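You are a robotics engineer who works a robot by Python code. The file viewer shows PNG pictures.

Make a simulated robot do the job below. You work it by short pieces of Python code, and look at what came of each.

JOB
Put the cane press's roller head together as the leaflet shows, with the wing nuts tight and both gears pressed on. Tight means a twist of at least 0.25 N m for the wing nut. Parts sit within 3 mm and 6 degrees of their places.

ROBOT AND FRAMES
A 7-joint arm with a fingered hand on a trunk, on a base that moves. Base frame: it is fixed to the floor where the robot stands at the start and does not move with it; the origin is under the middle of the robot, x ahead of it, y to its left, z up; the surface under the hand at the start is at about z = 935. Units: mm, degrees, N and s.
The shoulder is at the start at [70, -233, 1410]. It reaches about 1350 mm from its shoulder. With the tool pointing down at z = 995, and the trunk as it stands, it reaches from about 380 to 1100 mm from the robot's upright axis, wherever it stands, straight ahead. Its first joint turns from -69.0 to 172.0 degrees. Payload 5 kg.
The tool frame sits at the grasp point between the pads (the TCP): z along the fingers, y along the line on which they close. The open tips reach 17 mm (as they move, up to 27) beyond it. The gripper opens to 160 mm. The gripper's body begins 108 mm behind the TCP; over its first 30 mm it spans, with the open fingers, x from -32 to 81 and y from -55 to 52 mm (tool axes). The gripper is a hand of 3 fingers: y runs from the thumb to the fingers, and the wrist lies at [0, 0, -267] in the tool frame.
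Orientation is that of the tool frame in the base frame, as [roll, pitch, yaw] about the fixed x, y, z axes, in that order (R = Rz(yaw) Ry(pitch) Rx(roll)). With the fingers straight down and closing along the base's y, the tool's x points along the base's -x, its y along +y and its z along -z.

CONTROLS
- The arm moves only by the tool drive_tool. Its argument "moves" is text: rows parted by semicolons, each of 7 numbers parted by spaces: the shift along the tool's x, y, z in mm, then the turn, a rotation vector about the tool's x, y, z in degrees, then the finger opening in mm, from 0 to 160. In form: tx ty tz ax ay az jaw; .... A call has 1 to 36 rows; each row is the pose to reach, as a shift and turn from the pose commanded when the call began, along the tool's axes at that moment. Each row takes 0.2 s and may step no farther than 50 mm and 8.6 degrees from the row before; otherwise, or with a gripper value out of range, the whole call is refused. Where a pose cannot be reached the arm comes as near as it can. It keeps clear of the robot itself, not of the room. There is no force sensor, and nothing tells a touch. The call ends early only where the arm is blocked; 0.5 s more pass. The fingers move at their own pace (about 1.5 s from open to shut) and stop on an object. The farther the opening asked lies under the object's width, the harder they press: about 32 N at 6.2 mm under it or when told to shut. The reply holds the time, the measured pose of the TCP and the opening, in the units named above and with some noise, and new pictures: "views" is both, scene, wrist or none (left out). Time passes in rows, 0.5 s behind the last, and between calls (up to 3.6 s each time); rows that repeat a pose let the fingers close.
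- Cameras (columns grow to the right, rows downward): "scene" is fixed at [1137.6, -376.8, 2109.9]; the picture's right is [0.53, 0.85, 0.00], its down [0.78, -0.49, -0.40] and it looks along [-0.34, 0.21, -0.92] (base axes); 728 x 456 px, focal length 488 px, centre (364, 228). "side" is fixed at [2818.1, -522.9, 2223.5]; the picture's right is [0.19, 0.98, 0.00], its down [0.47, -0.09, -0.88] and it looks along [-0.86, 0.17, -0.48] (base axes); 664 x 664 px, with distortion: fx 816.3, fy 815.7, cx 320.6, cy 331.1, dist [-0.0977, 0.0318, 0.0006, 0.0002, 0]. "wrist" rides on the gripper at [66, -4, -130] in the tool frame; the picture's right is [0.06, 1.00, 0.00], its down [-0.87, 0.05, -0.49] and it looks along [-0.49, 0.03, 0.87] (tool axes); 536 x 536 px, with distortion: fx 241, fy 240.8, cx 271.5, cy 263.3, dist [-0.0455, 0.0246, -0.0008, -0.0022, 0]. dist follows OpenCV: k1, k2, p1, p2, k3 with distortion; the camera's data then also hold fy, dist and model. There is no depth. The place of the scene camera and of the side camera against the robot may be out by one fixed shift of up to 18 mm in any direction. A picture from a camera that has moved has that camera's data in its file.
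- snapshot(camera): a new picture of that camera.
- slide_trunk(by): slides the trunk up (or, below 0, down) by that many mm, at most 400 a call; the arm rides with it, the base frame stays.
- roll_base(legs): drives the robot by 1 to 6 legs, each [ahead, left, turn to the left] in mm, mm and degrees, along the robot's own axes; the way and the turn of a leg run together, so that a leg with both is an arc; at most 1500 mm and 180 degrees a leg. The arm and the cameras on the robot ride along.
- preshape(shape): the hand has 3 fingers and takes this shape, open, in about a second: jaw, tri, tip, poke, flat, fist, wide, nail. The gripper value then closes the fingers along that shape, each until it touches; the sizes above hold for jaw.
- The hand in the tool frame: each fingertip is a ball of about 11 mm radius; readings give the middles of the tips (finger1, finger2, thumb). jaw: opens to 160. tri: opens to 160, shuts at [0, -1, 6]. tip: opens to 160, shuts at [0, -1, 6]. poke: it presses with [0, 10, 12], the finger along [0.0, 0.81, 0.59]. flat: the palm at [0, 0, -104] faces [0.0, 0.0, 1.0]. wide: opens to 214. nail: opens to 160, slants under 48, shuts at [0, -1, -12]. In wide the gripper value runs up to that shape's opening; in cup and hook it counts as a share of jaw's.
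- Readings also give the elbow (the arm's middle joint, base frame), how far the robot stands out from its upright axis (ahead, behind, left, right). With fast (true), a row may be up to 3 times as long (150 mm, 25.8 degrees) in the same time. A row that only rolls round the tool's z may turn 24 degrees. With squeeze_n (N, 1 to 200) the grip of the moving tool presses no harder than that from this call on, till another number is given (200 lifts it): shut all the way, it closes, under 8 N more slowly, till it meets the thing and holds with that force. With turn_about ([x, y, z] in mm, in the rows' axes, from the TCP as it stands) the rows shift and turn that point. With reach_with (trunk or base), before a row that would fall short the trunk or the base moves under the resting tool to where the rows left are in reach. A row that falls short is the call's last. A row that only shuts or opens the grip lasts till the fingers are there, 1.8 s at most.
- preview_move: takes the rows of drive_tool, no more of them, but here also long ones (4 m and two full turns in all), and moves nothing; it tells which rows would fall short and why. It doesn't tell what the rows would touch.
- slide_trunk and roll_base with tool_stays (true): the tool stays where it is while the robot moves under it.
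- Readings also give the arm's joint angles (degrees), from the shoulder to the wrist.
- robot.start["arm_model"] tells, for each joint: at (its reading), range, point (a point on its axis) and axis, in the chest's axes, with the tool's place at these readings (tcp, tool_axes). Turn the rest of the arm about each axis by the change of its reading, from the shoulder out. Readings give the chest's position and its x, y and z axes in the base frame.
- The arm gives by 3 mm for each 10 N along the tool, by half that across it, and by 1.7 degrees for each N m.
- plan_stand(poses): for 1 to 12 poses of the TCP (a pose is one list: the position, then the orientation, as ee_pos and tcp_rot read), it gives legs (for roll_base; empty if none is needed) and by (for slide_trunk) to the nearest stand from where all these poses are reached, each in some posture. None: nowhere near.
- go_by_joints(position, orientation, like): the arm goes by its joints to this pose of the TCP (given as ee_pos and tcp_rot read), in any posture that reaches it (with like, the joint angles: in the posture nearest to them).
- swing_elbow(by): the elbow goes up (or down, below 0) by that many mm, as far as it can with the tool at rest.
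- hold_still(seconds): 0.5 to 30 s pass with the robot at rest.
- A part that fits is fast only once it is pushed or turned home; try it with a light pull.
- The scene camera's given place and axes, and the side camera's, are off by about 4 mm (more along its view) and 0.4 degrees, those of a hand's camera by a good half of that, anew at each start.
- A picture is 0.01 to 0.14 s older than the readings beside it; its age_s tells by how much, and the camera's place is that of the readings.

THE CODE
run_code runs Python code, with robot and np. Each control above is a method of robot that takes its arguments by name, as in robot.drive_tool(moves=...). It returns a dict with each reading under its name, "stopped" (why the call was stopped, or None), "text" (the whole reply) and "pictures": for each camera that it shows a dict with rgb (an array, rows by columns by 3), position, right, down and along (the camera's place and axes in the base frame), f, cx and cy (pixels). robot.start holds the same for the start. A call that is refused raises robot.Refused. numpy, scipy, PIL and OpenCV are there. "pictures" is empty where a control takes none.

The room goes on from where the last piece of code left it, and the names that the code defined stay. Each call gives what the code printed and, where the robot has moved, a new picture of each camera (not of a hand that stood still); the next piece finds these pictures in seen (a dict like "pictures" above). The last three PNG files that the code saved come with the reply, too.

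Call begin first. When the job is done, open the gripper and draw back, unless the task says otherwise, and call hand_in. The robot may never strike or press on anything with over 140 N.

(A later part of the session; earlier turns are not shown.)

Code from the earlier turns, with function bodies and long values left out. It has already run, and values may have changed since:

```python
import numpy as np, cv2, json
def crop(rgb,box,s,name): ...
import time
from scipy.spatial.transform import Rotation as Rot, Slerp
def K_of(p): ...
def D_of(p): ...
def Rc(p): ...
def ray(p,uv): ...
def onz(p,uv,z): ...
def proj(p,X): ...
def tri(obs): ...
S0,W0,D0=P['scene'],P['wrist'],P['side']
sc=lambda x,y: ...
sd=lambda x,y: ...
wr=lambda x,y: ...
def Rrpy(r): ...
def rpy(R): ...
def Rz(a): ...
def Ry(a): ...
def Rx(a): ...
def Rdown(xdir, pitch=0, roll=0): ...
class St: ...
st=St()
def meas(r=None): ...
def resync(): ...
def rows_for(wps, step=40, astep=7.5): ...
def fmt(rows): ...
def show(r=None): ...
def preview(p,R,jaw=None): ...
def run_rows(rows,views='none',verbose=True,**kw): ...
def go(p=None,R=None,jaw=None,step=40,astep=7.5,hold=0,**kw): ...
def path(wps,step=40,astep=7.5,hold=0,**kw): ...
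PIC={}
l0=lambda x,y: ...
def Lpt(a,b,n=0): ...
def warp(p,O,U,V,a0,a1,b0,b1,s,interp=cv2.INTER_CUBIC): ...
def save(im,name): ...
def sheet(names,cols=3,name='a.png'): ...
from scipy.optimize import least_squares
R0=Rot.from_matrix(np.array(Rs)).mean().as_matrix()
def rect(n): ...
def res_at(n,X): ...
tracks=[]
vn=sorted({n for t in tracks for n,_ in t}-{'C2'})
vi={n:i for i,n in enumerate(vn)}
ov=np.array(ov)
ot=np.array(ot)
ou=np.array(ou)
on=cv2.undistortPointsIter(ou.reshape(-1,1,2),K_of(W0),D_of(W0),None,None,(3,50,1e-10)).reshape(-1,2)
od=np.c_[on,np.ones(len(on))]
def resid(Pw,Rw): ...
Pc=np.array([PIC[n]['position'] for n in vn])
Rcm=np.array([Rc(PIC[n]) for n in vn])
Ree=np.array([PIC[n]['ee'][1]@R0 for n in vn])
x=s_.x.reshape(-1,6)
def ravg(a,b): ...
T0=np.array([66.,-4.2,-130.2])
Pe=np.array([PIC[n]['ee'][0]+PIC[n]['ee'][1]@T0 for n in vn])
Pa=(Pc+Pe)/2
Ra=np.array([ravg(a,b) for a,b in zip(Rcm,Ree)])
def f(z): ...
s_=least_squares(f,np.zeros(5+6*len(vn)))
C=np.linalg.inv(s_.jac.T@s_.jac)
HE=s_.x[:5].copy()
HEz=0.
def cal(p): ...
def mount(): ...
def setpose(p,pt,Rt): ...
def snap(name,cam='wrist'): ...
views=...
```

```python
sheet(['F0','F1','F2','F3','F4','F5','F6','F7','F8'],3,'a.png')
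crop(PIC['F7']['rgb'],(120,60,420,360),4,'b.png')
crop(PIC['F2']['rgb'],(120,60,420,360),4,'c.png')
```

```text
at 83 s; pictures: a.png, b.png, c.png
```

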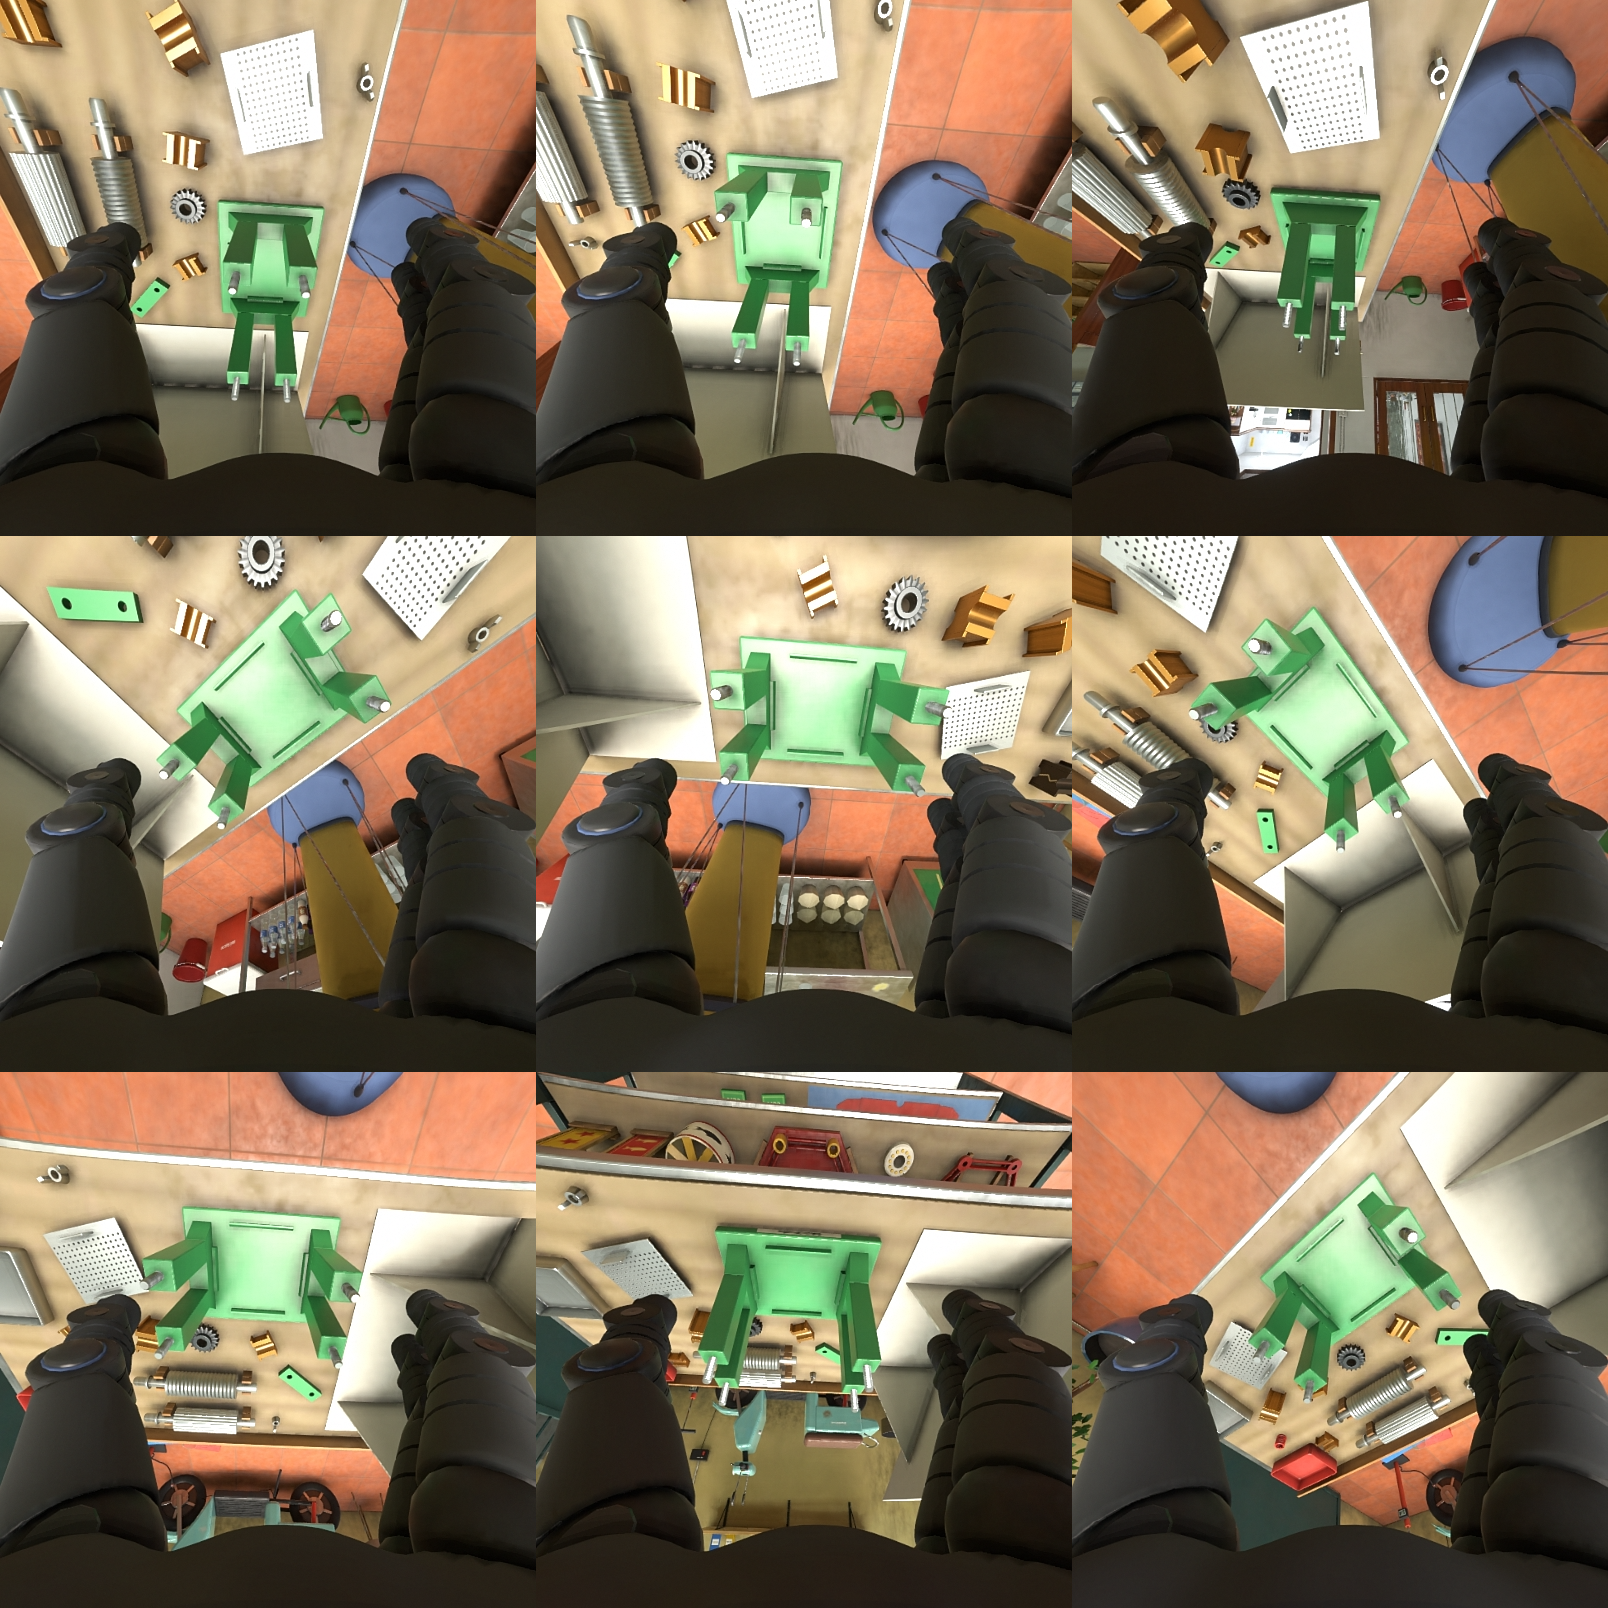

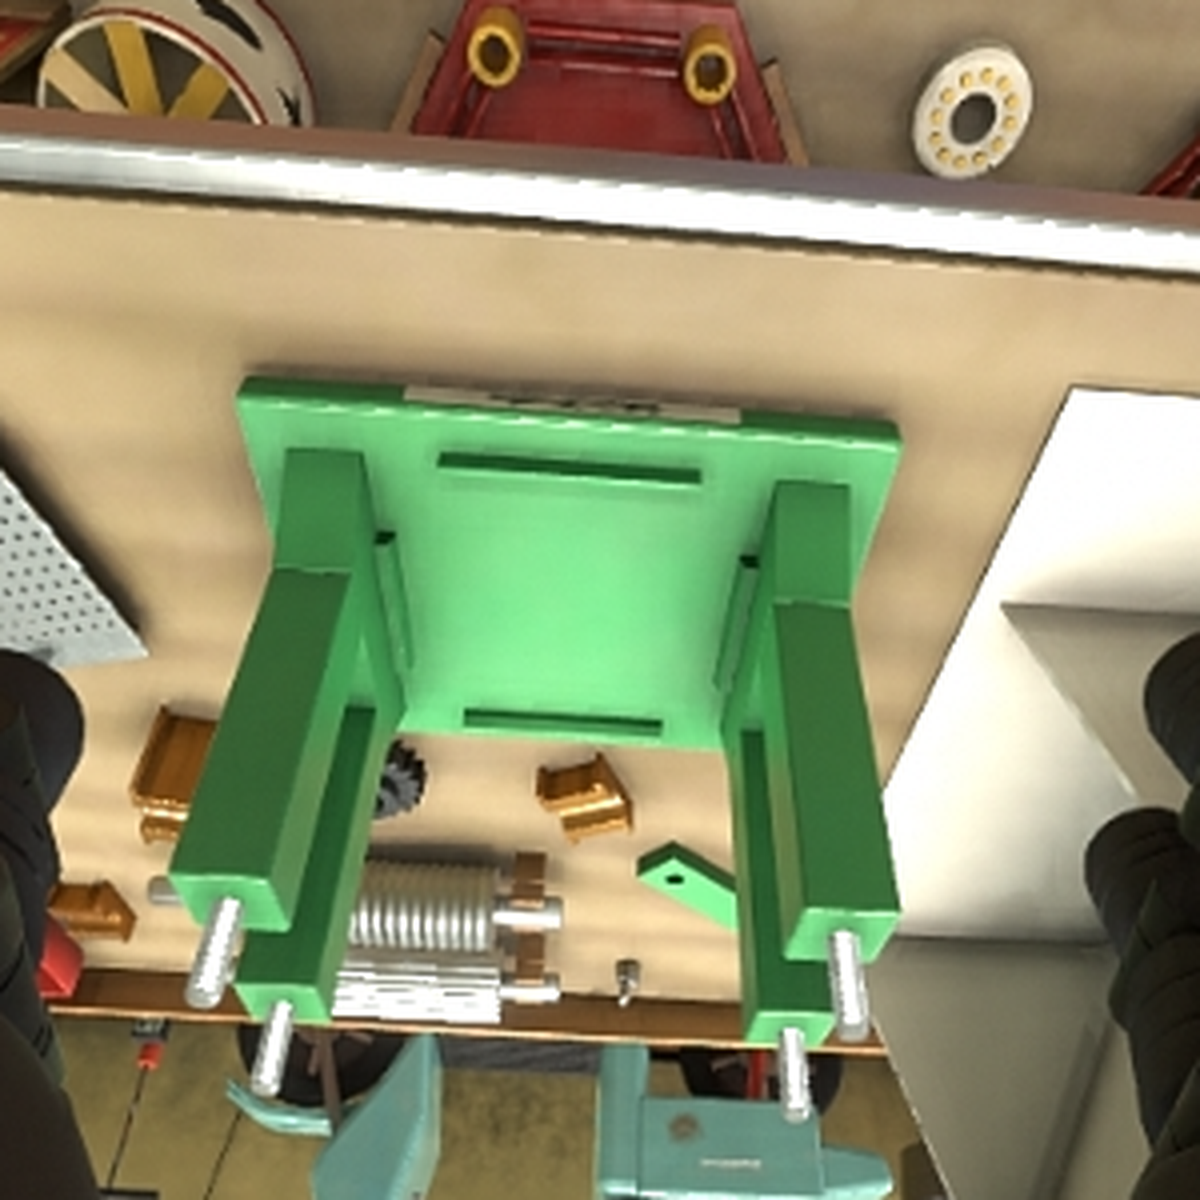

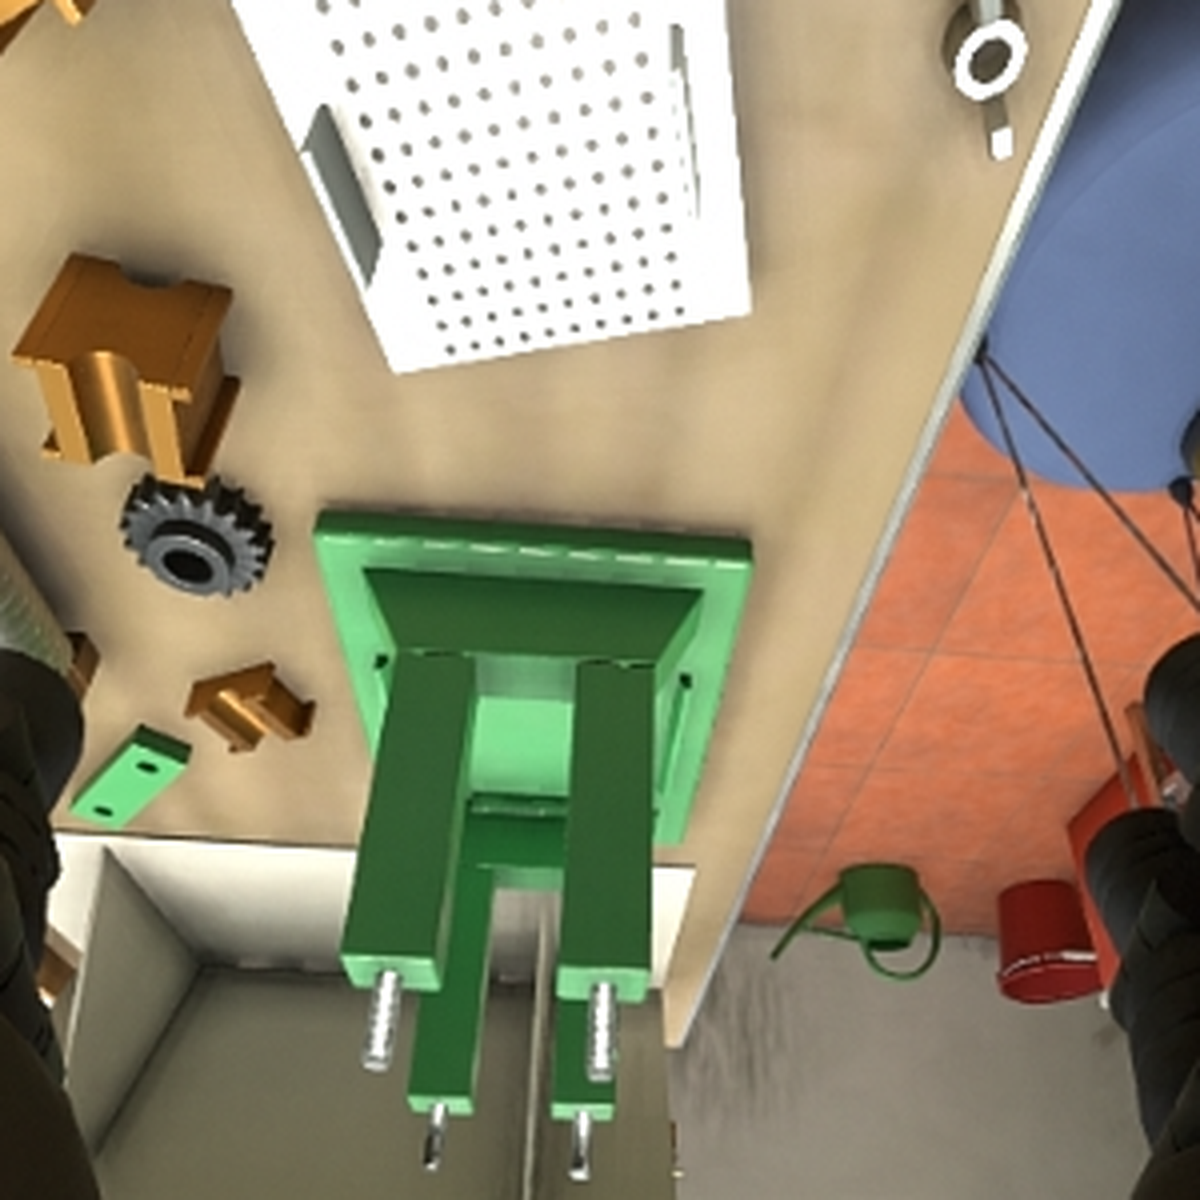

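```python
from scipy.spatial import ConvexHull
from scipy.ndimage import map_coordinates, binary_fill_holes
def prism(poly,h0,h1,ax='z',smooth=False,caps=(1,1),sides=True,occ=True,skip=()):
    poly=np.array(poly,float);n=len(poly)
    V=np.vstack([np.c_[poly,np.full(n,h0)],np.c_[poly,np.full(n,h1)]])
    if ax=='x': V=V[:,[2,0,1]]      # poly=(y,z)
    if ax=='y': V=V[:,[0,2,1]]      # poly=(x,z)
    E=[]
    for k in (0,1):
        if caps[k]: E+=[(k*n+i,k*n+(i+1)%n) for i in range(n) if (k,i) not in skip]
    if sides and not smooth: E+=[(i,i+n) for i in range(n) if (2,i) not in skip]
    return dict(V=V,E=E,smooth=smooth and sides,n=n,occ=occ)
def box(x0,x1,y0,y1,z0,z1,**k): return prism([(x0,y0),(x1,y0),(x1,y1),(x0,y1)],z0,z1,**k)
def cyl(c,r,h0,h1,ax='z',n=32,**k):
    a=np.arange(n)*2*np.pi/n;return prism(np.c_[c[0]+r*np.cos(a),c[1]+r*np.sin(a)],h0,h1,ax,True,**k)
def place(S,R,t):
    return [dict(s,V=s['V']@R.T+t) for s in S]
def poseR(q): return Rz(q.get('yaw',0))@Ry(q.get('ry',0))@Rx(q.get('rx',0))
def posed(S,q): return place(S,poseR(q),np.array([q['x'],q['y'],q['z']]))
def fproj(pos,Rm,p,X):
    c=(X-pos)@Rm;x=c[:,0]/c[:,2];y=c[:,1]/c[:,2];k=D_of(p);r2=x*x+y*y;f=1+k[0]*r2+k[1]*r2*r2
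    return np.c_[(x*f+2*k[2]*x*y+k[3]*(r2+2*x*x))*p['f']+p['cx'],(y*f+k[2]*(r2+2*y*y)+2*k[3]*x*y)*p.get('fy',p['f'])+p['cy']]
def handmask(p):
    if 'hm' in p: return p['hm']
    im=np.asarray(p['rgb']).astype(np.int16);mx=im.max(-1);mn=im.min(-1)
    if p['f']>300: p['hm']=np.zeros(mx.shape,bool);return p['hm']
    m=((mx<105)&(mx-mn<26)).astype(np.uint8);m=cv2.morphologyEx(m,cv2.MORPH_OPEN,np.ones((7,7)))
    _,lab=cv2.connectedComponents(m);m=lab==lab[525,268];m[-1]=1;m=binary_fill_holes(cv2.morphologyEx(m.astype(np.uint8),cv2.MORPH_CLOSE,np.ones((5,5))))
    p['hm']=cv2.dilate(m.astype(np.uint8),np.ones((7,7)))>0;return p['hm']
def samples(S,p,occl=(),sp=3.0,usehm=True):
    o=np.array(p['position']);Rm=Rc(p);I=[];J=[];T=[];off=0
    for s in S:
        V=s['V'];E=list(s['E'])
        if s['smooth']:
            n=s['n'];c=V.mean(0);nr=(V[:n]+np.roll(V[:n],-1,0))/2-V[:n].mean(0);fr=np.einsum('ij,ij->i',nr,o-V[:n])>0
            E+=[(i,i+n) for i in range(n) if fr[i]!=fr[i-1]]
        if E and ((V-o)@Rm[:,2]).min()>10:
            uv=fproj(o,Rm,p,V)
            for i,j in E:
                L=min(np.linalg.norm(uv[i]-uv[j]),600);k=int(L/sp)
                if s['n']>12 and abs(i-j)!=s['n']: ts=[.5]
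                elif L<2.5: continue
                else: ts=(np.arange(max(k,1))+.5)/max(k,1)
                for t in ts:I.append(i+off);J.append(j+off);T.append(t)
        off+=len(V)
    if not I: return np.zeros(0,int),np.zeros(0,int),np.zeros(0)
    I,J,T=np.array(I),np.array(J),np.array(T);V=np.vstack([s['V'] for s in S]);X=V[I]*(1-T[:,None])+V[J]*T[:,None]
    d=o-X;d/=np.linalg.norm(d,axis=1)[:,None];ok=np.ones(len(X),bool)
    for s in list(S)+list(occl):
        if not s['occ']: continue
        H=ConvexHull(s['V'],qhull_options='QJ').equations;a=d@H[:,:3].T;b=-(X@H[:,:3].T+H[:,3]+0.06)
        with np.errstate(all='ignore'): t=b/a
        t0=np.where(a<0,t,-1e9).max(1);t1=np.where(a>0,t,1e9).min(1);ok&=~((t1>np.maximum(t0,0)))
    uv=fproj(o,Rm,p,X);h,w=p['rgb'].shape[:2];c=(X-o)@Rm;ok&=(uv[:,0]>4)&(uv[:,1]>4)&(uv[:,0]<w-5)&(uv[:,1]<h-5)&(np.hypot(c[:,0],c[:,1])<1.7*c[:,2])
    if usehm:
        ii=np.clip(np.round(uv).astype(int),0,[w-1,h-1]);ok&=~handmask(p)[ii[:,1],ii[:,0]]
    return I[ok],J[ok],T[ok]
def findedges(p,uv,nr,rng,thr=7):
    im=np.asarray(p['rgb']).astype(np.float32);s=np.arange(-rng-1,rng+1.01,.25);tg=np.c_[-nr[:,1],nr[:,0]];pr=0
    for k in(-1,0,1):
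        Q=uv[:,None]+s[None,:,None]*nr[:,None]+k*tg[:,None]
        pr=pr+cv2.remap(im,Q[...,0].astype(np.float32),Q[...,1].astype(np.float32),cv2.INTER_CUBIC)/3
    g=np.linalg.norm(pr[:,4:]-pr[:,:-4],axis=2)/np.sqrt(3);s=s[2:-2]
    pk=np.zeros_like(g,bool);pk[:,1:-1]=(g[:,1:-1]>g[:,:-2])&(g[:,1:-1]>=g[:,2:])
    sc_=np.where(pk,np.sqrt(g)*np.exp(-.5*(s/(rng*.8))**2),0);k=np.clip(sc_.argmax(1),1,len(s)-2);r=np.arange(len(k))
    a,b,c=g[r,k-1],g[r,k],g[r,k+1];den=a-2*b+c;dd=np.where(den<-1e-6,.5*(a-c)/np.minimum(den,-1e-6),0)
    return s[k]+.25*np.clip(dd,-1,1),(b>thr)&(sc_.max(1)>0),b
def fit(model,q,free,views,rngs=(5,3,2,1.5),occl=(),camfree=False,prior={},usehm=True,verbose=True,sig=.35,psig=(.45,.05),hez=False,sp=3.0):
    q=dict(q);ps=[PIC[v] if isinstance(v,str) else v for v in views];nf=len(free);q0=dict(q)
    cp=np.zeros((len(ps),6));hz=0.
    base=[(np.array(p['position']),Rc(p),p['tool'][1][:,2] if 'tool' in p else np.zeros(3)) for p in ps]
    def campose(k,cp,hz): return base[k][0]+cp[k,:3]+hz*base[k][2],Rot.from_rotvec(np.radians(cp[k,3:])).as_matrix()@base[k][1]
    for rng in rngs:
        S=model(q);V=np.vstack([s['V'] for s in S]);D=[]
        for k,p in enumerate(ps):
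            o,Rm=campose(k,cp,hz);handmask(p);pp=dict(p,position=o,right=Rm[:,0],down=Rm[:,1],along=Rm[:,2])
            I,J,T=samples(S,pp,occl,sp,usehm)
            if len(I)==0: D.append(None);continue
            X=V[I]*(1-T[:,None])+V[J]*T[:,None];uv=fproj(o,Rm,p,X);e=V[J]-V[I];tg=fproj(o,Rm,p,X+.1*e/np.linalg.norm(e,axis=1)[:,None])-uv
            tg/=np.linalg.norm(tg,axis=1)[:,None]+1e-12;nr=np.c_[tg[:,1],-tg[:,0]]
            d,ok,g=findedges(p,uv,nr,rng);D.append((I[ok],J[ok],T[ok],(uv+d[:,None]*nr)[ok],nr[ok],np.sqrt(np.minimum(g[ok],40)/40)))
        def f(z):
            qq=dict(q);qq.update(zip(free,z[:nf]));V=np.vstack([s['V'] for s in model(qq)]);out=[]
            c=z[nf:nf+6*len(ps)].reshape(-1,6) if camfree else cp;h_=z[-1] if hez else 0
            for k,p in enumerate(ps):
                if D[k] is None: continue
                I,J,T,uv,nr,w=D[k];o,Rm=campose(k,c,h_)
                r=((fproj(o,Rm,p,V[I]*(1-T[:,None])+V[J]*T[:,None])-uv)*nr).sum(1);s_=max(sig,rng/5)
                out.append(w*np.sign(r)*np.sqrt(np.log1p((r/s_)**2))*.6)
            nd=sum(len(o_) for o_ in out);f.nd=nd
            if camfree: out.append((c/np.repeat(psig,3)).ravel())
            if hez: out.append([h_/2.5])
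            out.append([(qq[k]-q0[k])/prior.get(k,30) for k in free]);return np.concatenate(out)
        z=np.r_[[q[k] for k in free],cp.ravel() if camfree else [],[hz] if hez else []]
        zz=z.copy();s_=least_squares(lambda dz:f(zz+dz),np.zeros(len(z)),max_nfev=15,diff_step=None);z=zz+s_.x
        q.update(zip(free,map(float,z[:nf])))
        if camfree: cp=z[nf:nf+6*len(ps)].reshape(-1,6)
        if hez: hz=z[-1]
    sd_=np.sqrt(np.diag(np.linalg.inv(s_.jac.T@s_.jac))) if len(z) else []
    if verbose: print('n',f.nd,'med %.2f'%np.median(np.abs(s_.fun[:f.nd])),' '.join('%s=%.2f(%.2f)'%(k,q[k],e) for k,e in zip(free,sd_)),('hz %.2f(%.2f)'%(hz,sd_[-1]) if hez else ''))
    fit.cp=cp;fit.hz=hz
    fit.views=[dict(p,position=campose(k,cp,hz)[0],right=campose(k,cp,hz)[1][:,0],down=campose(k,cp,hz)[1][:,1],along=campose(k,cp,hz)[1][:,2]) for k,p in enumerate(ps)]
    return q
def overlay(S,p,size=600,pad=12,occl=(),boxx=None,usehm=False,col=(255,0,255),extra=None):
    p=PIC[p] if isinstance(p,str) else p
    I,J,T=samples(S,p,occl,1.5,usehm);V=np.vstack([s['V'] for s in S]);X=V[I]*(1-T[:,None])+V[J]*T[:,None]
    if len(X)==0 and boxx is None: return np.zeros((size,size,3),np.uint8)
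    uv=fproj(np.array(p['position']),Rc(p),p,X)
    if boxx is None:
        c=(uv.min(0)+uv.max(0))/2;hw=(uv.max(0)-uv.min(0)).max()/2+pad
    else: c=np.array(boxx[:2],float);hw=boxx[2]
    s=size/(2*hw);M=np.array([[s,0,size/2-s*c[0]],[0,s,size/2-s*c[1]]])
    im=cv2.warpAffine(np.asarray(p['rgb']).astype(np.uint8),M,(size,size),flags=cv2.INTER_CUBIC)
    for a in uv*s+M[:,2]: cv2.circle(im,(int(round(a[0]*16)),int(round(a[1]*16))),16,col,-1,cv2.LINE_AA,4)
    if extra is not None:
        for a in proj(p,extra)*s+M[:,2]: cv2.drawMarker(im,(int(round(a[0])),int(round(a[1]))),(0,255,255),cv2.MARKER_CROSS,12,1)
    return im
def tile(ims,cols,name='a.png'):
    ims=list(ims)
    while len(ims)%cols: ims.append(np.zeros_like(ims[0]))
    save(np.vstack([np.hstack(ims[i:i+cols]) for i in range(0,len(ims),cols)]),name)
# frame: local x = away from robot (front-back), y = roller axis (left), z from base top
def frameS(q):
    S=[box(-q['bx'],q['bx'],-q['by'],q['by'],-q['bt'],0,caps=(0,1),sides=False)]
    for sy in(-1,1):
        y0,y1=sorted([sy*(q['py']-q['pw']),sy*(q['py']+q['pw'])])
        S.append(prism([(-q['fx'],0),(q['fx'],0),(q['xo'],q['zs']),(-q['xo'],q['zs'])],y0,y1,'y',skip=[(0,2),(1,2)]))
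        S.append(box(-q['xi'],q['xi'],y0,y1,q['zs']-1,q['zs'],caps=(0,1),sides=False))
        for sx in(-1,1):
            x0,x1=sorted([sx*q['xi'],sx*q['xo']]);S.append(box(x0,x1,y0,y1,q['zs'],q['zt'],caps=(0,1)))
            S.append(cyl((sx*q['sx'],sy*q['py']),q['sr'],q['zt'],q['zt']+q['sh'],caps=(0,1),n=16))
    return posed(S,q)
c7=lambda x,y:(120+(x+.5)/4-.5,60+(y+.5)/4-.5)
print(tri([(PIC['F7'],c7(172,876)),(PIC['F2'],c7(648,968))]),tri([(PIC['F7'],c7(238,393)),(PIC['F2'],c7(752,562))]),tri([(PIC['F7'],c7(205,990)),(PIC['F2'],c7(600,1070))]),tri([(PIC['F7'],c7(850,1022)),(PIC['F2'],c7(580,1170))]),tri([(PIC['F7'],c7(272,568)),(PIC['F2'],c7(655,665))]),tri([(PIC['F7'],c7(266,1085)),(PIC['F2'],c7(376,1060))]))
```

```text
(array([ 692.79, -167.09, 1104.91]), [0.91, 0.79]) (array([ 662.86, -186.43,  958.88]), [0.28, 0.22]) (array([ 700.93, -153.38, 1129.67]), [0.23, 0.2]) (array([ 668.32,   -5.93, 1128.95]), [0.09, 0.05]) (array([ 691.77, -167.89,  997.75]), [0.12, 0.1]) (array([ 760.1 , -140.02, 1130.45]), [0.07, 0.07])
at 83 s; pictures: none, as the robot has not moved
```

```python
FR=dict(x=714.2,y=-73,z=959,yaw=12.8,bx=75,by=100,bt=12,py=75.5,pw=12.5,fx=60,xo=45,xi=15.5,zs=39,zt=146,sx=30.3,sr=4,sh=25)
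FV=['F%d'%i for i in range(10)]+['M0','M1','M6','M5']
t0=time.time()
FR=fit(frameS,FR,['x','y','z','yaw','bx','by','py','pw','fx','xo','xi','zs','zt','sx','sr','sh'],FV,rngs=(4,2.5),sp=5)
FR=fit(frameS,FR,['x','y','z','yaw','bx','by','py','pw','fx','xo','xi','zs','zt','sx','sr','sh'],FV,rngs=(2,1.5),camfree=True,hez=True,sp=4)
print(fit.cp,time.time()-t0)
tile([overlay(frameS(FR),fit.views[i],750) for i in(1,4,7,9)],2)
```

```text
n 5232 med 0.38 x=713.85(0.02) y=-73.27(0.03) z=961.99(0.19) yaw=12.68(0.02) bx=73.08(0.07) by=97.91(0.10) py=75.16(0.03) pw=11.50(0.03) fx=59.84(0.13) xo=42.25(0.05) xi=17.01(0.05) zs=37.36(0.30) zt=144.69(0.21) sx=30.14(0.05) sr=3.26(0.03) sh=26.36(0.13) 
n 6414 med 0.31 x=713.80(0.13) y=-73.26(0.15) z=960.96(0.79) yaw=12.64(0.02) bx=72.76(0.09) by=97.72(0.13) py=75.16(0.08) pw=11.63(0.02) fx=59.71(0.10) xo=42.22(0.06) xi=16.99(0.03) zs=35.75(0.18) zt=143.17(0.21) sx=30.07(0.04) sr=3.09(0.02) sh=26.49(0.08) hz 2.79(0.95)
[[-0.32  0.16  0.52  0.02  0.06 -0.01]
 [ 0.58 -0.32 -0.44  0.01  0.04 -0.01]
 [-0.18  0.03  0.58  0.03  0.02  0.01]
 [ 0.03  0.69 -0.05 -0.07 -0.02  0.03]
 [-0.51 -0.03  0.15 -0.05 -0.01 -0.08]
 [ 0.04 -0.45 -0.56 -0.03  0.03  0.06]
 [ 0.28  0.53 -0.43  0.04  0.    0.01]
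 [-0.04 -0.07  0.04 -0.02  0.02  0.02]
 [-0.14 -0.14 -0.59  0.06 -0.02  0.02]
 [ 0.01  0.16 -0.13  0.01 -0.03  0.  ]
 [-0.3  -0.26  0.36  0.02  0.01  0.01]
 [ 0.34 -0.28  0.93  0.02  0.01 -0.05]
 [ 0.09 -0.04  0.08  0.    0.02 -0.01]
 [ 0.12  0.02 -0.46  0.01  0.02 -0.01]] 24.259949684143066
at 83 s; pictures: a.png
```

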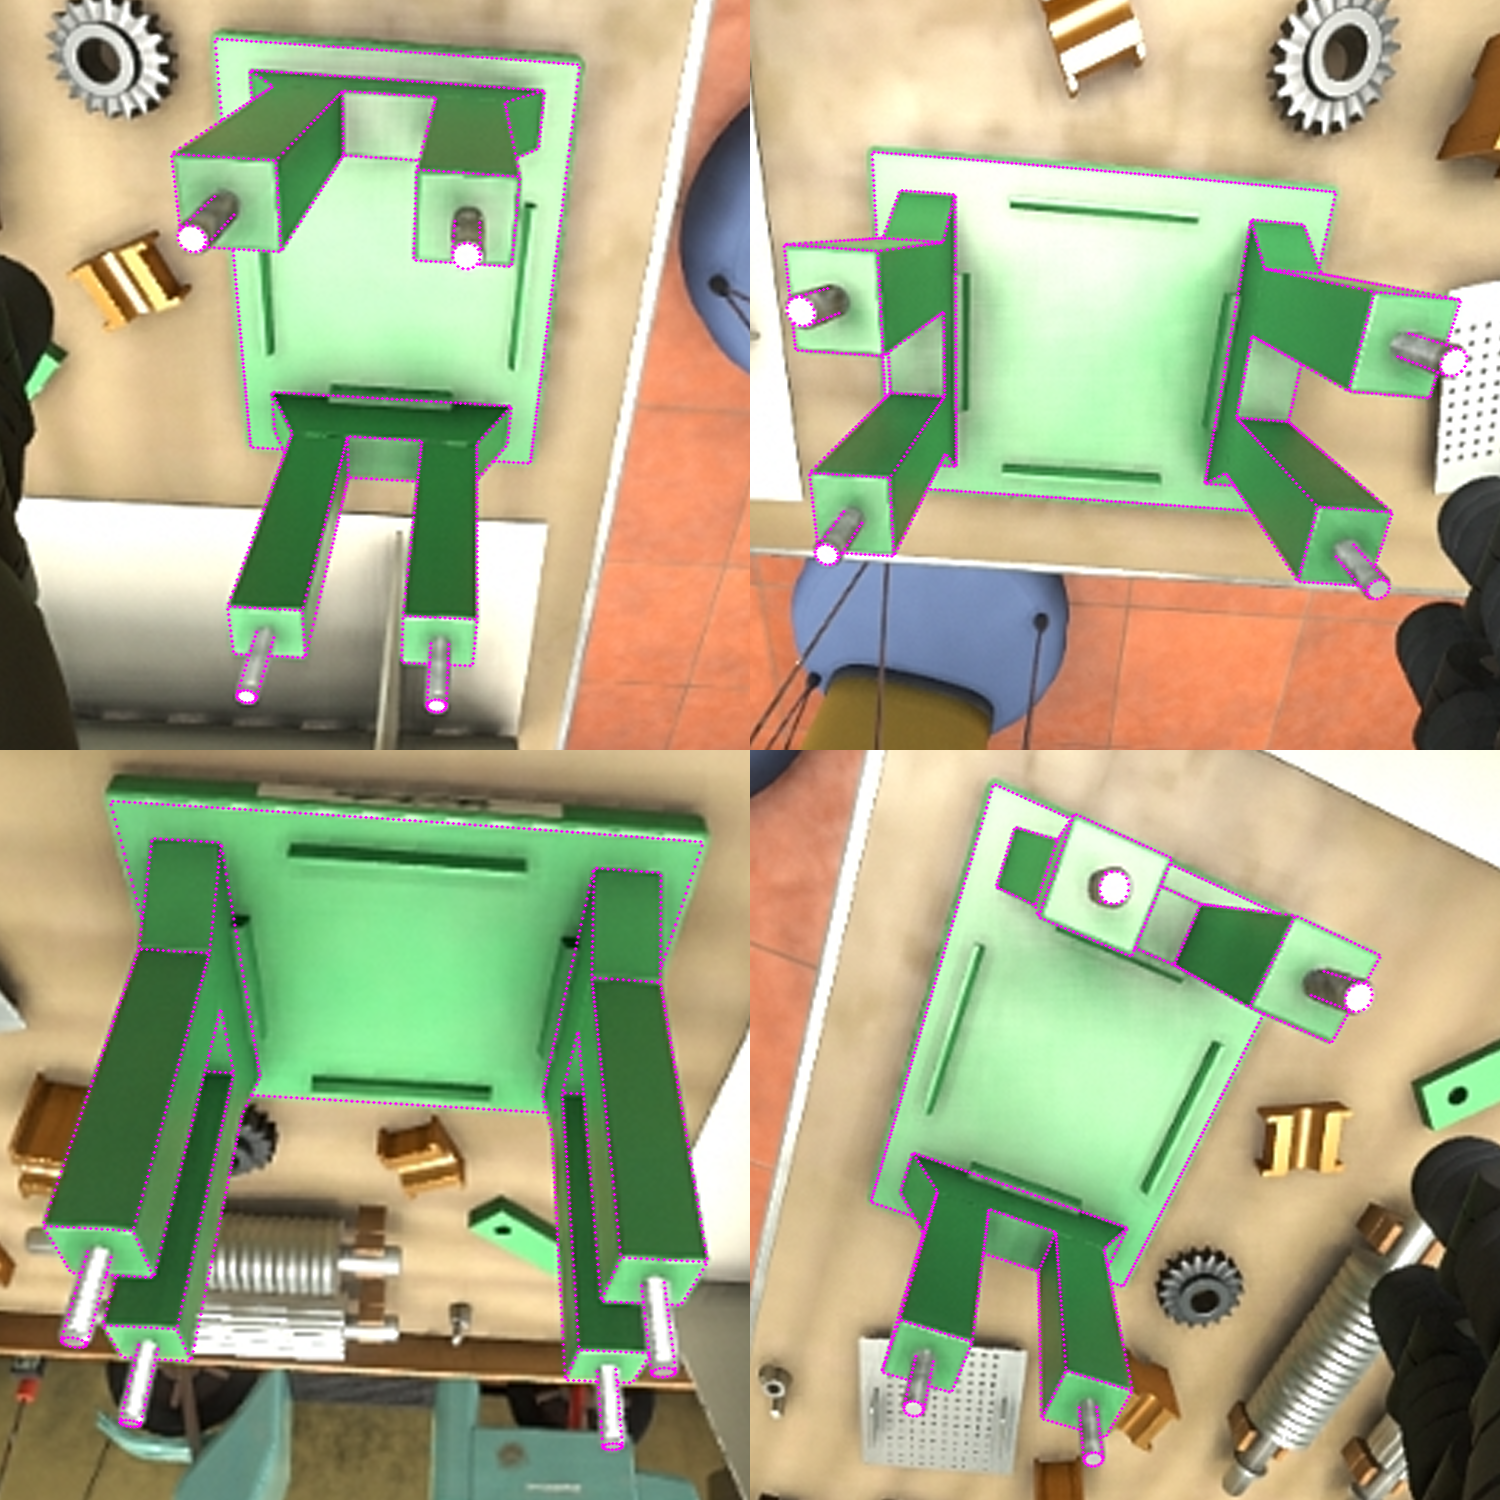

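```python
HEz=2.5
for n,p in PIC.items(): cal(p)
def tipov(p,size=700,boxx=(268,260,200),r=11):
    im=overlay([box(0,1,0,1,0,1)],p,size,boxx=boxx) if False else None
    c=np.array(boxx[:2],float);s=size/(2*boxx[2]);M=np.array([[s,0,size/2-s*c[0]],[0,s,size/2-s*c[1]]])
    im=cv2.warpAffine(np.asarray(p['rgb']).astype(np.uint8),M,(size,size),flags=cv2.INTER_CUBIC)
    pt,Rt=p['tool']
    for t in p['tips']:
        C=pt+Rt@t;d=C-p['position'];L=np.linalg.norm(d);d/=L;a=np.cross(d,[1,0,0]);a/=np.linalg.norm(a);b=np.cross(d,a)
        X=[C-d*r*r/L+r*np.sqrt(1-(r/L)**2)*(a*np.cos(w)+b*np.sin(w)) for w in np.arange(0,6.28,.2)]
        for u_ in proj(p,X)*s+M[:,2]: cv2.circle(im,(int(u_[0]*16),int(u_[1]*16)),16,(0,255,255),-1,cv2.LINE_AA,4)
    return im
go([720,-250,1180],Rdown(193))
go([790,-370,1080],Rdown(193),hold=1);snap('T0')
go(jaw=40,hold=2);snap('T1')
tile([tipov(PIC['T0']),tipov(PIC['T1'],boxx=(268,260,80))],2)
print(st.last['text'])
```

```text
t 85.1 pos [ 717.6 -247.7 1182.8] err [-2.4  2.3  2.8] rerr [0.15 0.24 0.1 ] open 160.1 q [ 125.8   39.3 -125.   111.9  -70.2   21.    54.6] stop None
t 86.8 pos [ 787.7 -371.1 1080.6] err [-2.3 -1.1  0.6] rerr [-0.04  0.19 -0.1 ] open 160.1 q [ 117.4   44.4 -129.1   99.5  -68.3   15.6   38.3] stop None
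t 89.8 pos [ 787.9 -371.1 1080.5] err [-2.1 -1.1  0.5] rerr [-0.04  0.19 -0.1 ] open 39.0 q [ 117.4   44.4 -129.1   99.5  -68.3   15.6   38.4] stop None
time_s: 89.8
ee_pos: [787.9, -371.1, 1080.5]
tcp_rot: [-180.0, -0.2, -167.1]
opening: 39.0
shape: jaw
fingertips: [[15.0, 30.5, 6.6], [-15.1, 29.6, 7.2], [-0.5, -31.8, 4.7]]
joint angles: [117.4, 44.4, -129.1, 99.5, -68.3, 15.6, 38.4]
elbow: [455.0, -607.1, 1584.5]
joints allow a turn about the tool's z of: [130.0, -210.0]
trunk travel left (down, up): [-804.0, 136.0]
robot x, y, heading: [-0.3, 1.2, 0.1]
stands out: [848.0, 280.0, 280.0, 714.0]
chest position: [6.5, -5.7, 1412.7]
chest axes: [[1.0, 0.0, -0.0046], [0.0, 1.0, 0.0046], [0.0046, -0.0046, 1.0]]
at 90 s; pictures: scene, wrist, side, a.png
```

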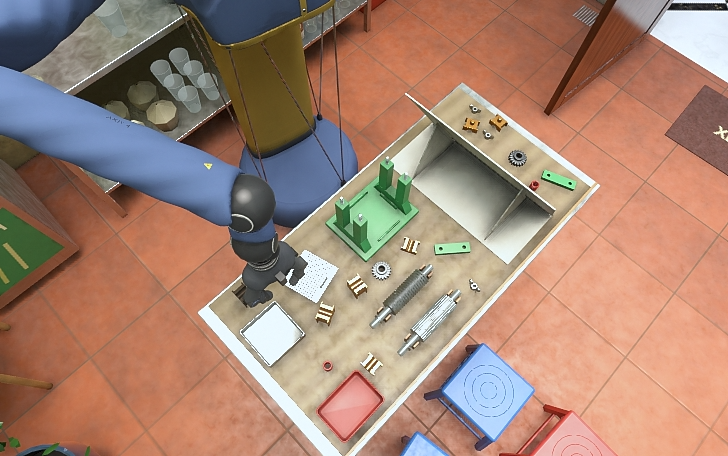

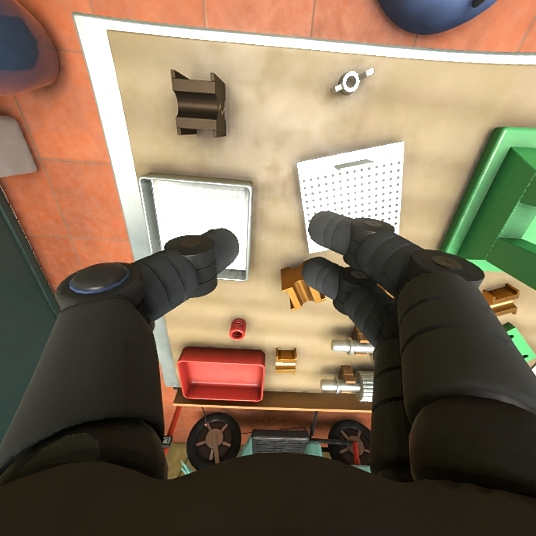

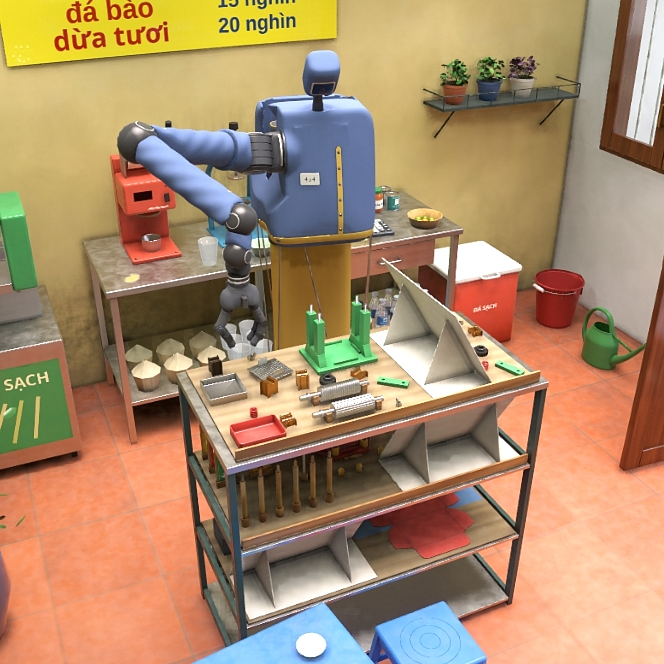

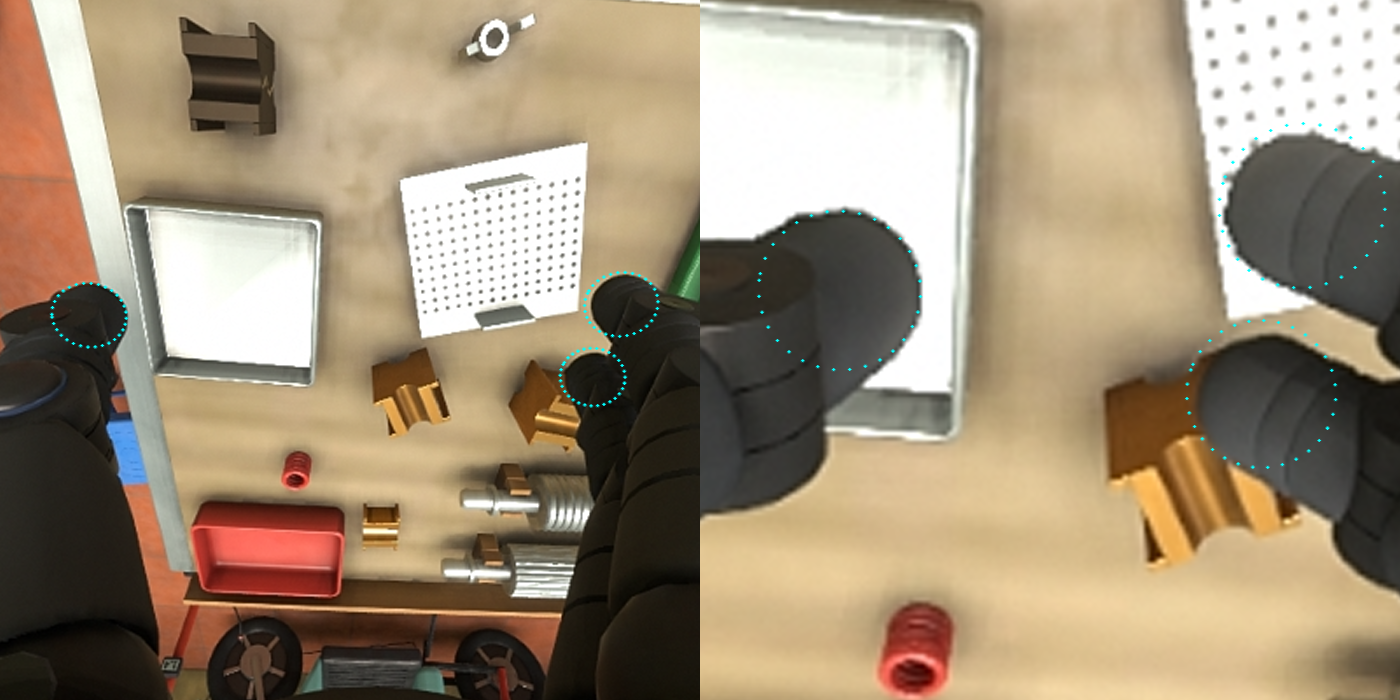

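```python
go([840,-420,1070],Rdown(283),jaw=160,hold=2);snap('T2')
go([790,-330,1060],Rdown(373),hold=1);snap('T3')
go([830,-400,1200],Rdown(180))
Rh=Rdown(180,-80)
print(Rh)
preview([1030,-310,1500],Rh)
```

```text
t 92.7 pos [ 839.5 -419.6 1072.1] err [-0.5  0.4  2.1] rerr [ 0.22 -0.05  0.1 ] open 159.9 q [ 115.    43.6 -129.7   89.5  -68.1   17.7  -60. ] stop None
t 95.8 pos [ 788.5 -329.3 1062.3] err [-1.5  0.7  2.3] rerr [-0.1  -0.02  0.1 ] open 159.9 q [ 114.1   42.3 -126.2  100.3  -68.    13.4 -138. ] stop None
!! time_s: 98.2
ee_pos: [797.1, -342.6, 1094.5]
tcp_rot: [179.8, 0.1, 50.6]
opening: 159.9
shape: jaw
fingertips: [[14.7, 90.8, 6.7], [-15.1, 91.1, 5.5], [-0.3, -92.4, 6.0]]
joint angles: [127.0, 34.4, -146.4, 100.7, -52.4, 23.0, -171.6]
elbow: [468.4, -533.7, 1673.6]
out of reach, approached as far as the arm can: row 6 (row 6: joint 3, 7 at its end (1 is at the shoulder); short by 6.0 mm and 6.0 degrees)
joints allow a turn about the tool's z of: [350.0, 0.0]
trunk travel left (down, up): [-804.0, 136.0]
robot x, y, heading: [-0.3, 1.2, 0.1]
stands out: [894.0, 280.0, 280.0, 641.0]
chest position: [6.7, -6.7, 1414.8]
chest axes: [[1.0, 0.0001, -0.0046], [0.0, 1.0, 0.0043], [0.0046, -0.0043, 1.0]]
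t 98.2 pos [ 797.1 -342.6 1094.5] err [ -32.9   57.4 -105.5] rerr [  -0.01   -0.28 -129.4 ] open 159.9 q [ 127.    34.4 -146.4  100.7  -52.4   23.  -171.6] stop None
[[-0.17  0.    0.98]
 [ 0.    1.   -0.  ]
 [-0.98  0.   -0.17]]
would fall short: row 1 (row 1: joint 3, 7 at its end (1 is at the shoulder); short by 465.0 mm and 140.0 degrees; another posture of the arm reaches the last pose; with reach_with the robot looks for a place from which the rows are in reach)
fingertips at the last pose, as now bent (base frame): [[1032.0, -220.0, 1484.0], [1038.0, -220.0, 1514.0], [1035.0, -403.0, 1499.0]]
at 98 s; pictures: scene, wrist, side
```

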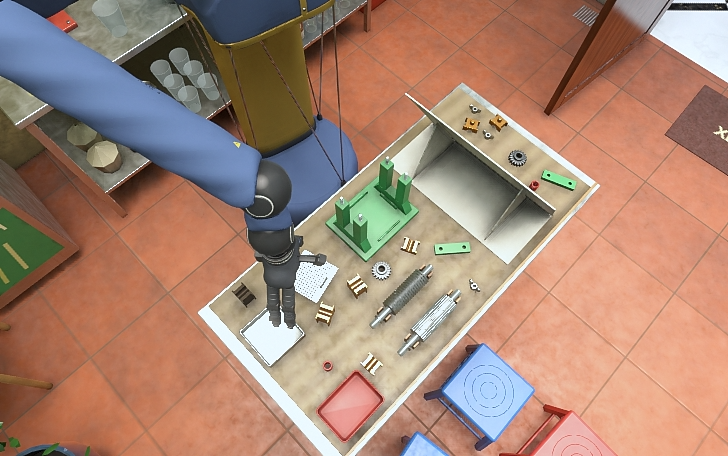

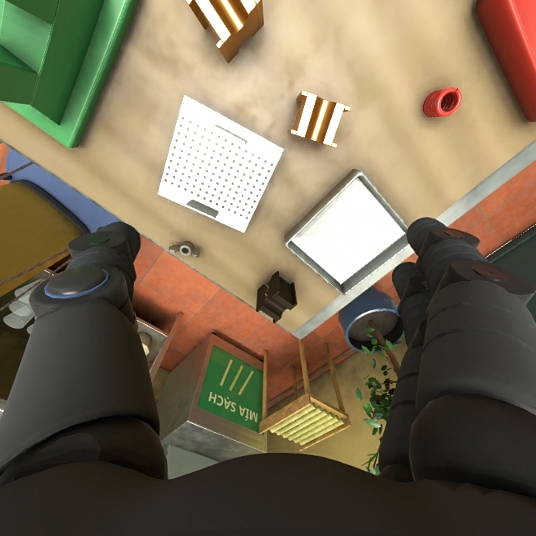

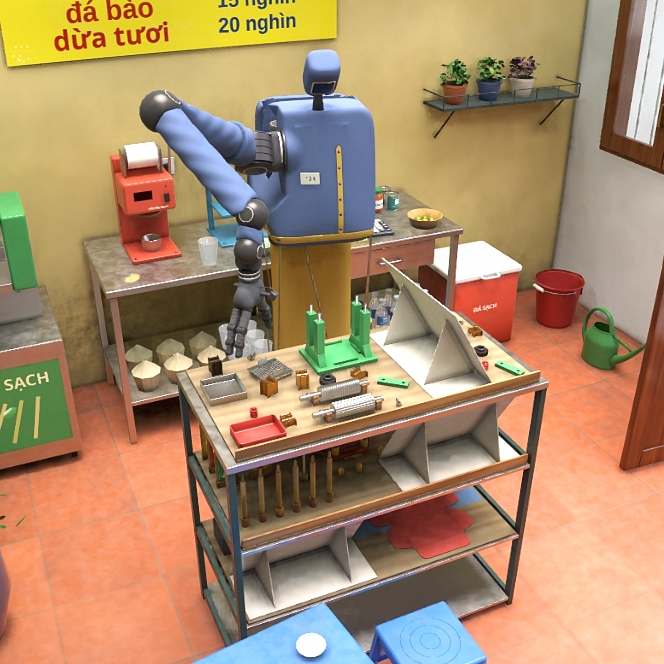

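```python
def rows_for(wps,step=40,astep=7.5):
    out=[];p0,R0_=st.p,st.R;q7=st.last['joint angles'][6]
    for (p,R,j) in wps:
        p=np.array(p,float)
        z0,z1=R0_[:,2],R[:,2];ax=np.cross(z0,z1);s_=np.linalg.norm(ax);sw=ax/s_*np.arctan2(s_,z0@z1) if s_>1e-9 else np.zeros(3)
        Rs=Rot.from_rotvec(sw).as_matrix()@R0_;M=Rs.T@R;tw=np.degrees(np.arctan2(M[1,0],M[0,0]))
        if abs(tw)>60:
            alt=tw-360*np.sign(tw)
            if abs(q7+tw)>165 and abs(q7+alt)<abs(q7+tw): tw=alt
        q7+=tw
        n=max(1,int(np.ceil(max(np.linalg.norm(p-p0)/step,np.hypot(tw,np.degrees(np.linalg.norm(sw)))/astep)-1e-9)))
        for i in range(1,n+1):
            out.append((p0+(p-p0)*i/n,Rot.from_rotvec(sw*i/n).as_matrix()@R0_@Rz(tw*i/n),j))
        p0,R0_=p,R
    return out
go([830,-400,1200],Rdown(330));go(R=Rdown(190))
preview([1030,-310,1500],Rh)
```

```text
t 101.6 pos [ 830.2 -401.4 1198.9] err [ 0.2 -1.4 -1.1] rerr [ 0.26 -0.15  0.2 ] open 159.9 q [ 124.3   42.5 -128.8   90.9  -75.2   24.  -107.1] stop None
t 105.8 pos [ 830.6 -400.7 1198.9] err [ 0.6 -0.7 -1.1] rerr [ 0.21 -0.06 -0.2 ] open 159.9 q [ 122.5   43.3 -125.5   90.3  -77.7   22.7   32.4] stop None
every row is in reach
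fingertips at the last pose, as now bent (base frame): [[1032.0, -220.0, 1484.0], [1038.0, -220.0, 1514.0], [1035.0, -403.0, 1499.0]]
at 106 s; pictures: scene, wrist, side
```

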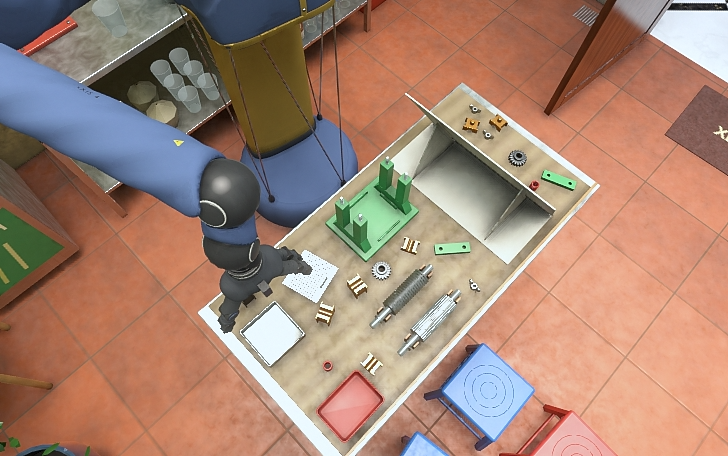

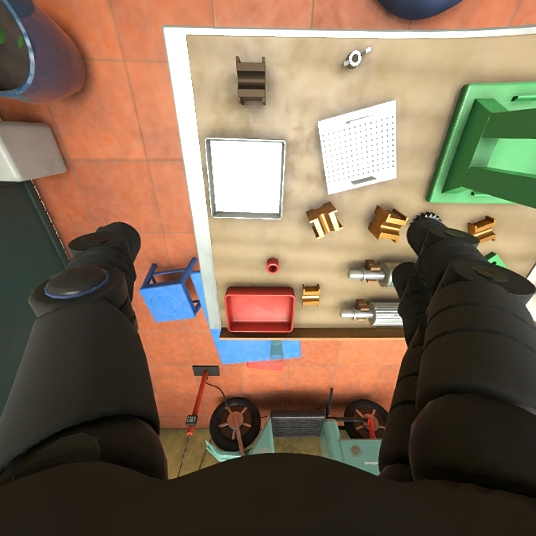

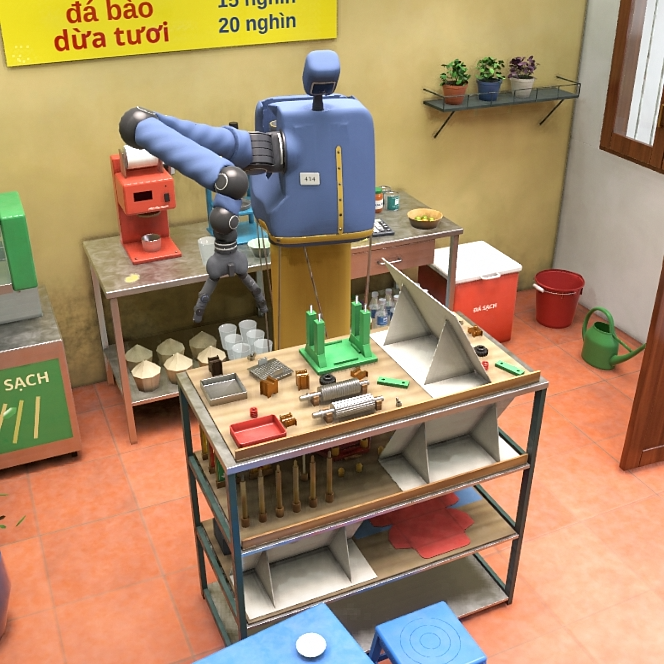

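```python
al=np.array(S0['along']);al=al/np.linalg.norm(al);zc=np.array([1.,0,0]);zc-=al*(zc@al);zc/=np.linalg.norm(zc)
Rv=np.c_[al,np.cross(zc,al),zc];Cv=np.array(S0['position'])+al*480;pv=Cv+zc*90
preview(pv,Rv)
go(pv,Rv,jaw=36)
def grid(im,a0,a1,b0,b1,s,step=20):
    im=im.copy()
    for a in np.arange(np.ceil(a0/step)*step,a1,step):
        x=int((a-a0)*s);cv2.line(im,(x,0),(x,im.shape[0]),(255,255,0),1);cv2.putText(im,'%d'%a,(x+2,12),0,.4,(255,255,255),1)
    for b in np.arange(np.ceil(b0/step)*step,b1,step):
        y=int((b1-b)*s);cv2.line(im,(0,y),(im.shape[1],y),(255,255,0),1);cv2.putText(im,'%d'%b,(2,y-2),0,.4,(255,255,255),1)
    return im
ims=[]
for k,(rl,ax) in enumerate([(0,1),(-90,0),(-180,1)]):
    go(R=Rv@Rz(rl),astep=20,hold=1);p=snap('H%d'%k,'scene');pt,Rt=meas()
    im=warp(p,pt,Rt[:,ax],-Rt[:,2],-120,120,-30,330,2.6);im=(255*(im/255.)**.6).astype(np.uint8);ims.append(grid(im,-120,120,-30,330,2.6))
tile(ims,3)
```

```text
every row is in reach
fingertips at the last pose, as now bent (base frame): [[1060.0, -177.0, 1645.0], [1070.0, -184.0, 1672.0], [1065.0, -359.0, 1618.0]]
t 109.6 pos [1061.9 -267.7 1638.2] err [ 0.97  0.63 -1.75] rerr [0.18 0.1  0.12] open 35.7 q [ 131.5   42.  -110.3   90.3  -45.8  -18.4   55.4] stop None
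t 110.8 pos [1060.6 -268.8 1640. ] err [-0.33 -0.47  0.05] rerr [0.18 0.1  0.12] open 35.7 q [ 131.6   42.  -110.3   90.4  -45.9  -18.4   55.4] stop None
t 112.5 pos [1059.  -269.9 1640.3] err [-1.93 -1.57  0.35] rerr [ 0.1  -0.15  0.17] open 35.7 q [ 141.    38.1 -126.7   91.4  -37.3  -14.   -27.9] stop None
t 113.9 pos [1060.  -270.3 1640.6] err [-0.93 -1.97  0.65] rerr [-0.01  0.1   0.25] open 35.5 q [ 141.4   37.8 -127.5   91.1  -36.9  -13.3 -117.6] stop None
at 114 s; pictures: scene, wrist, side, a.png
```

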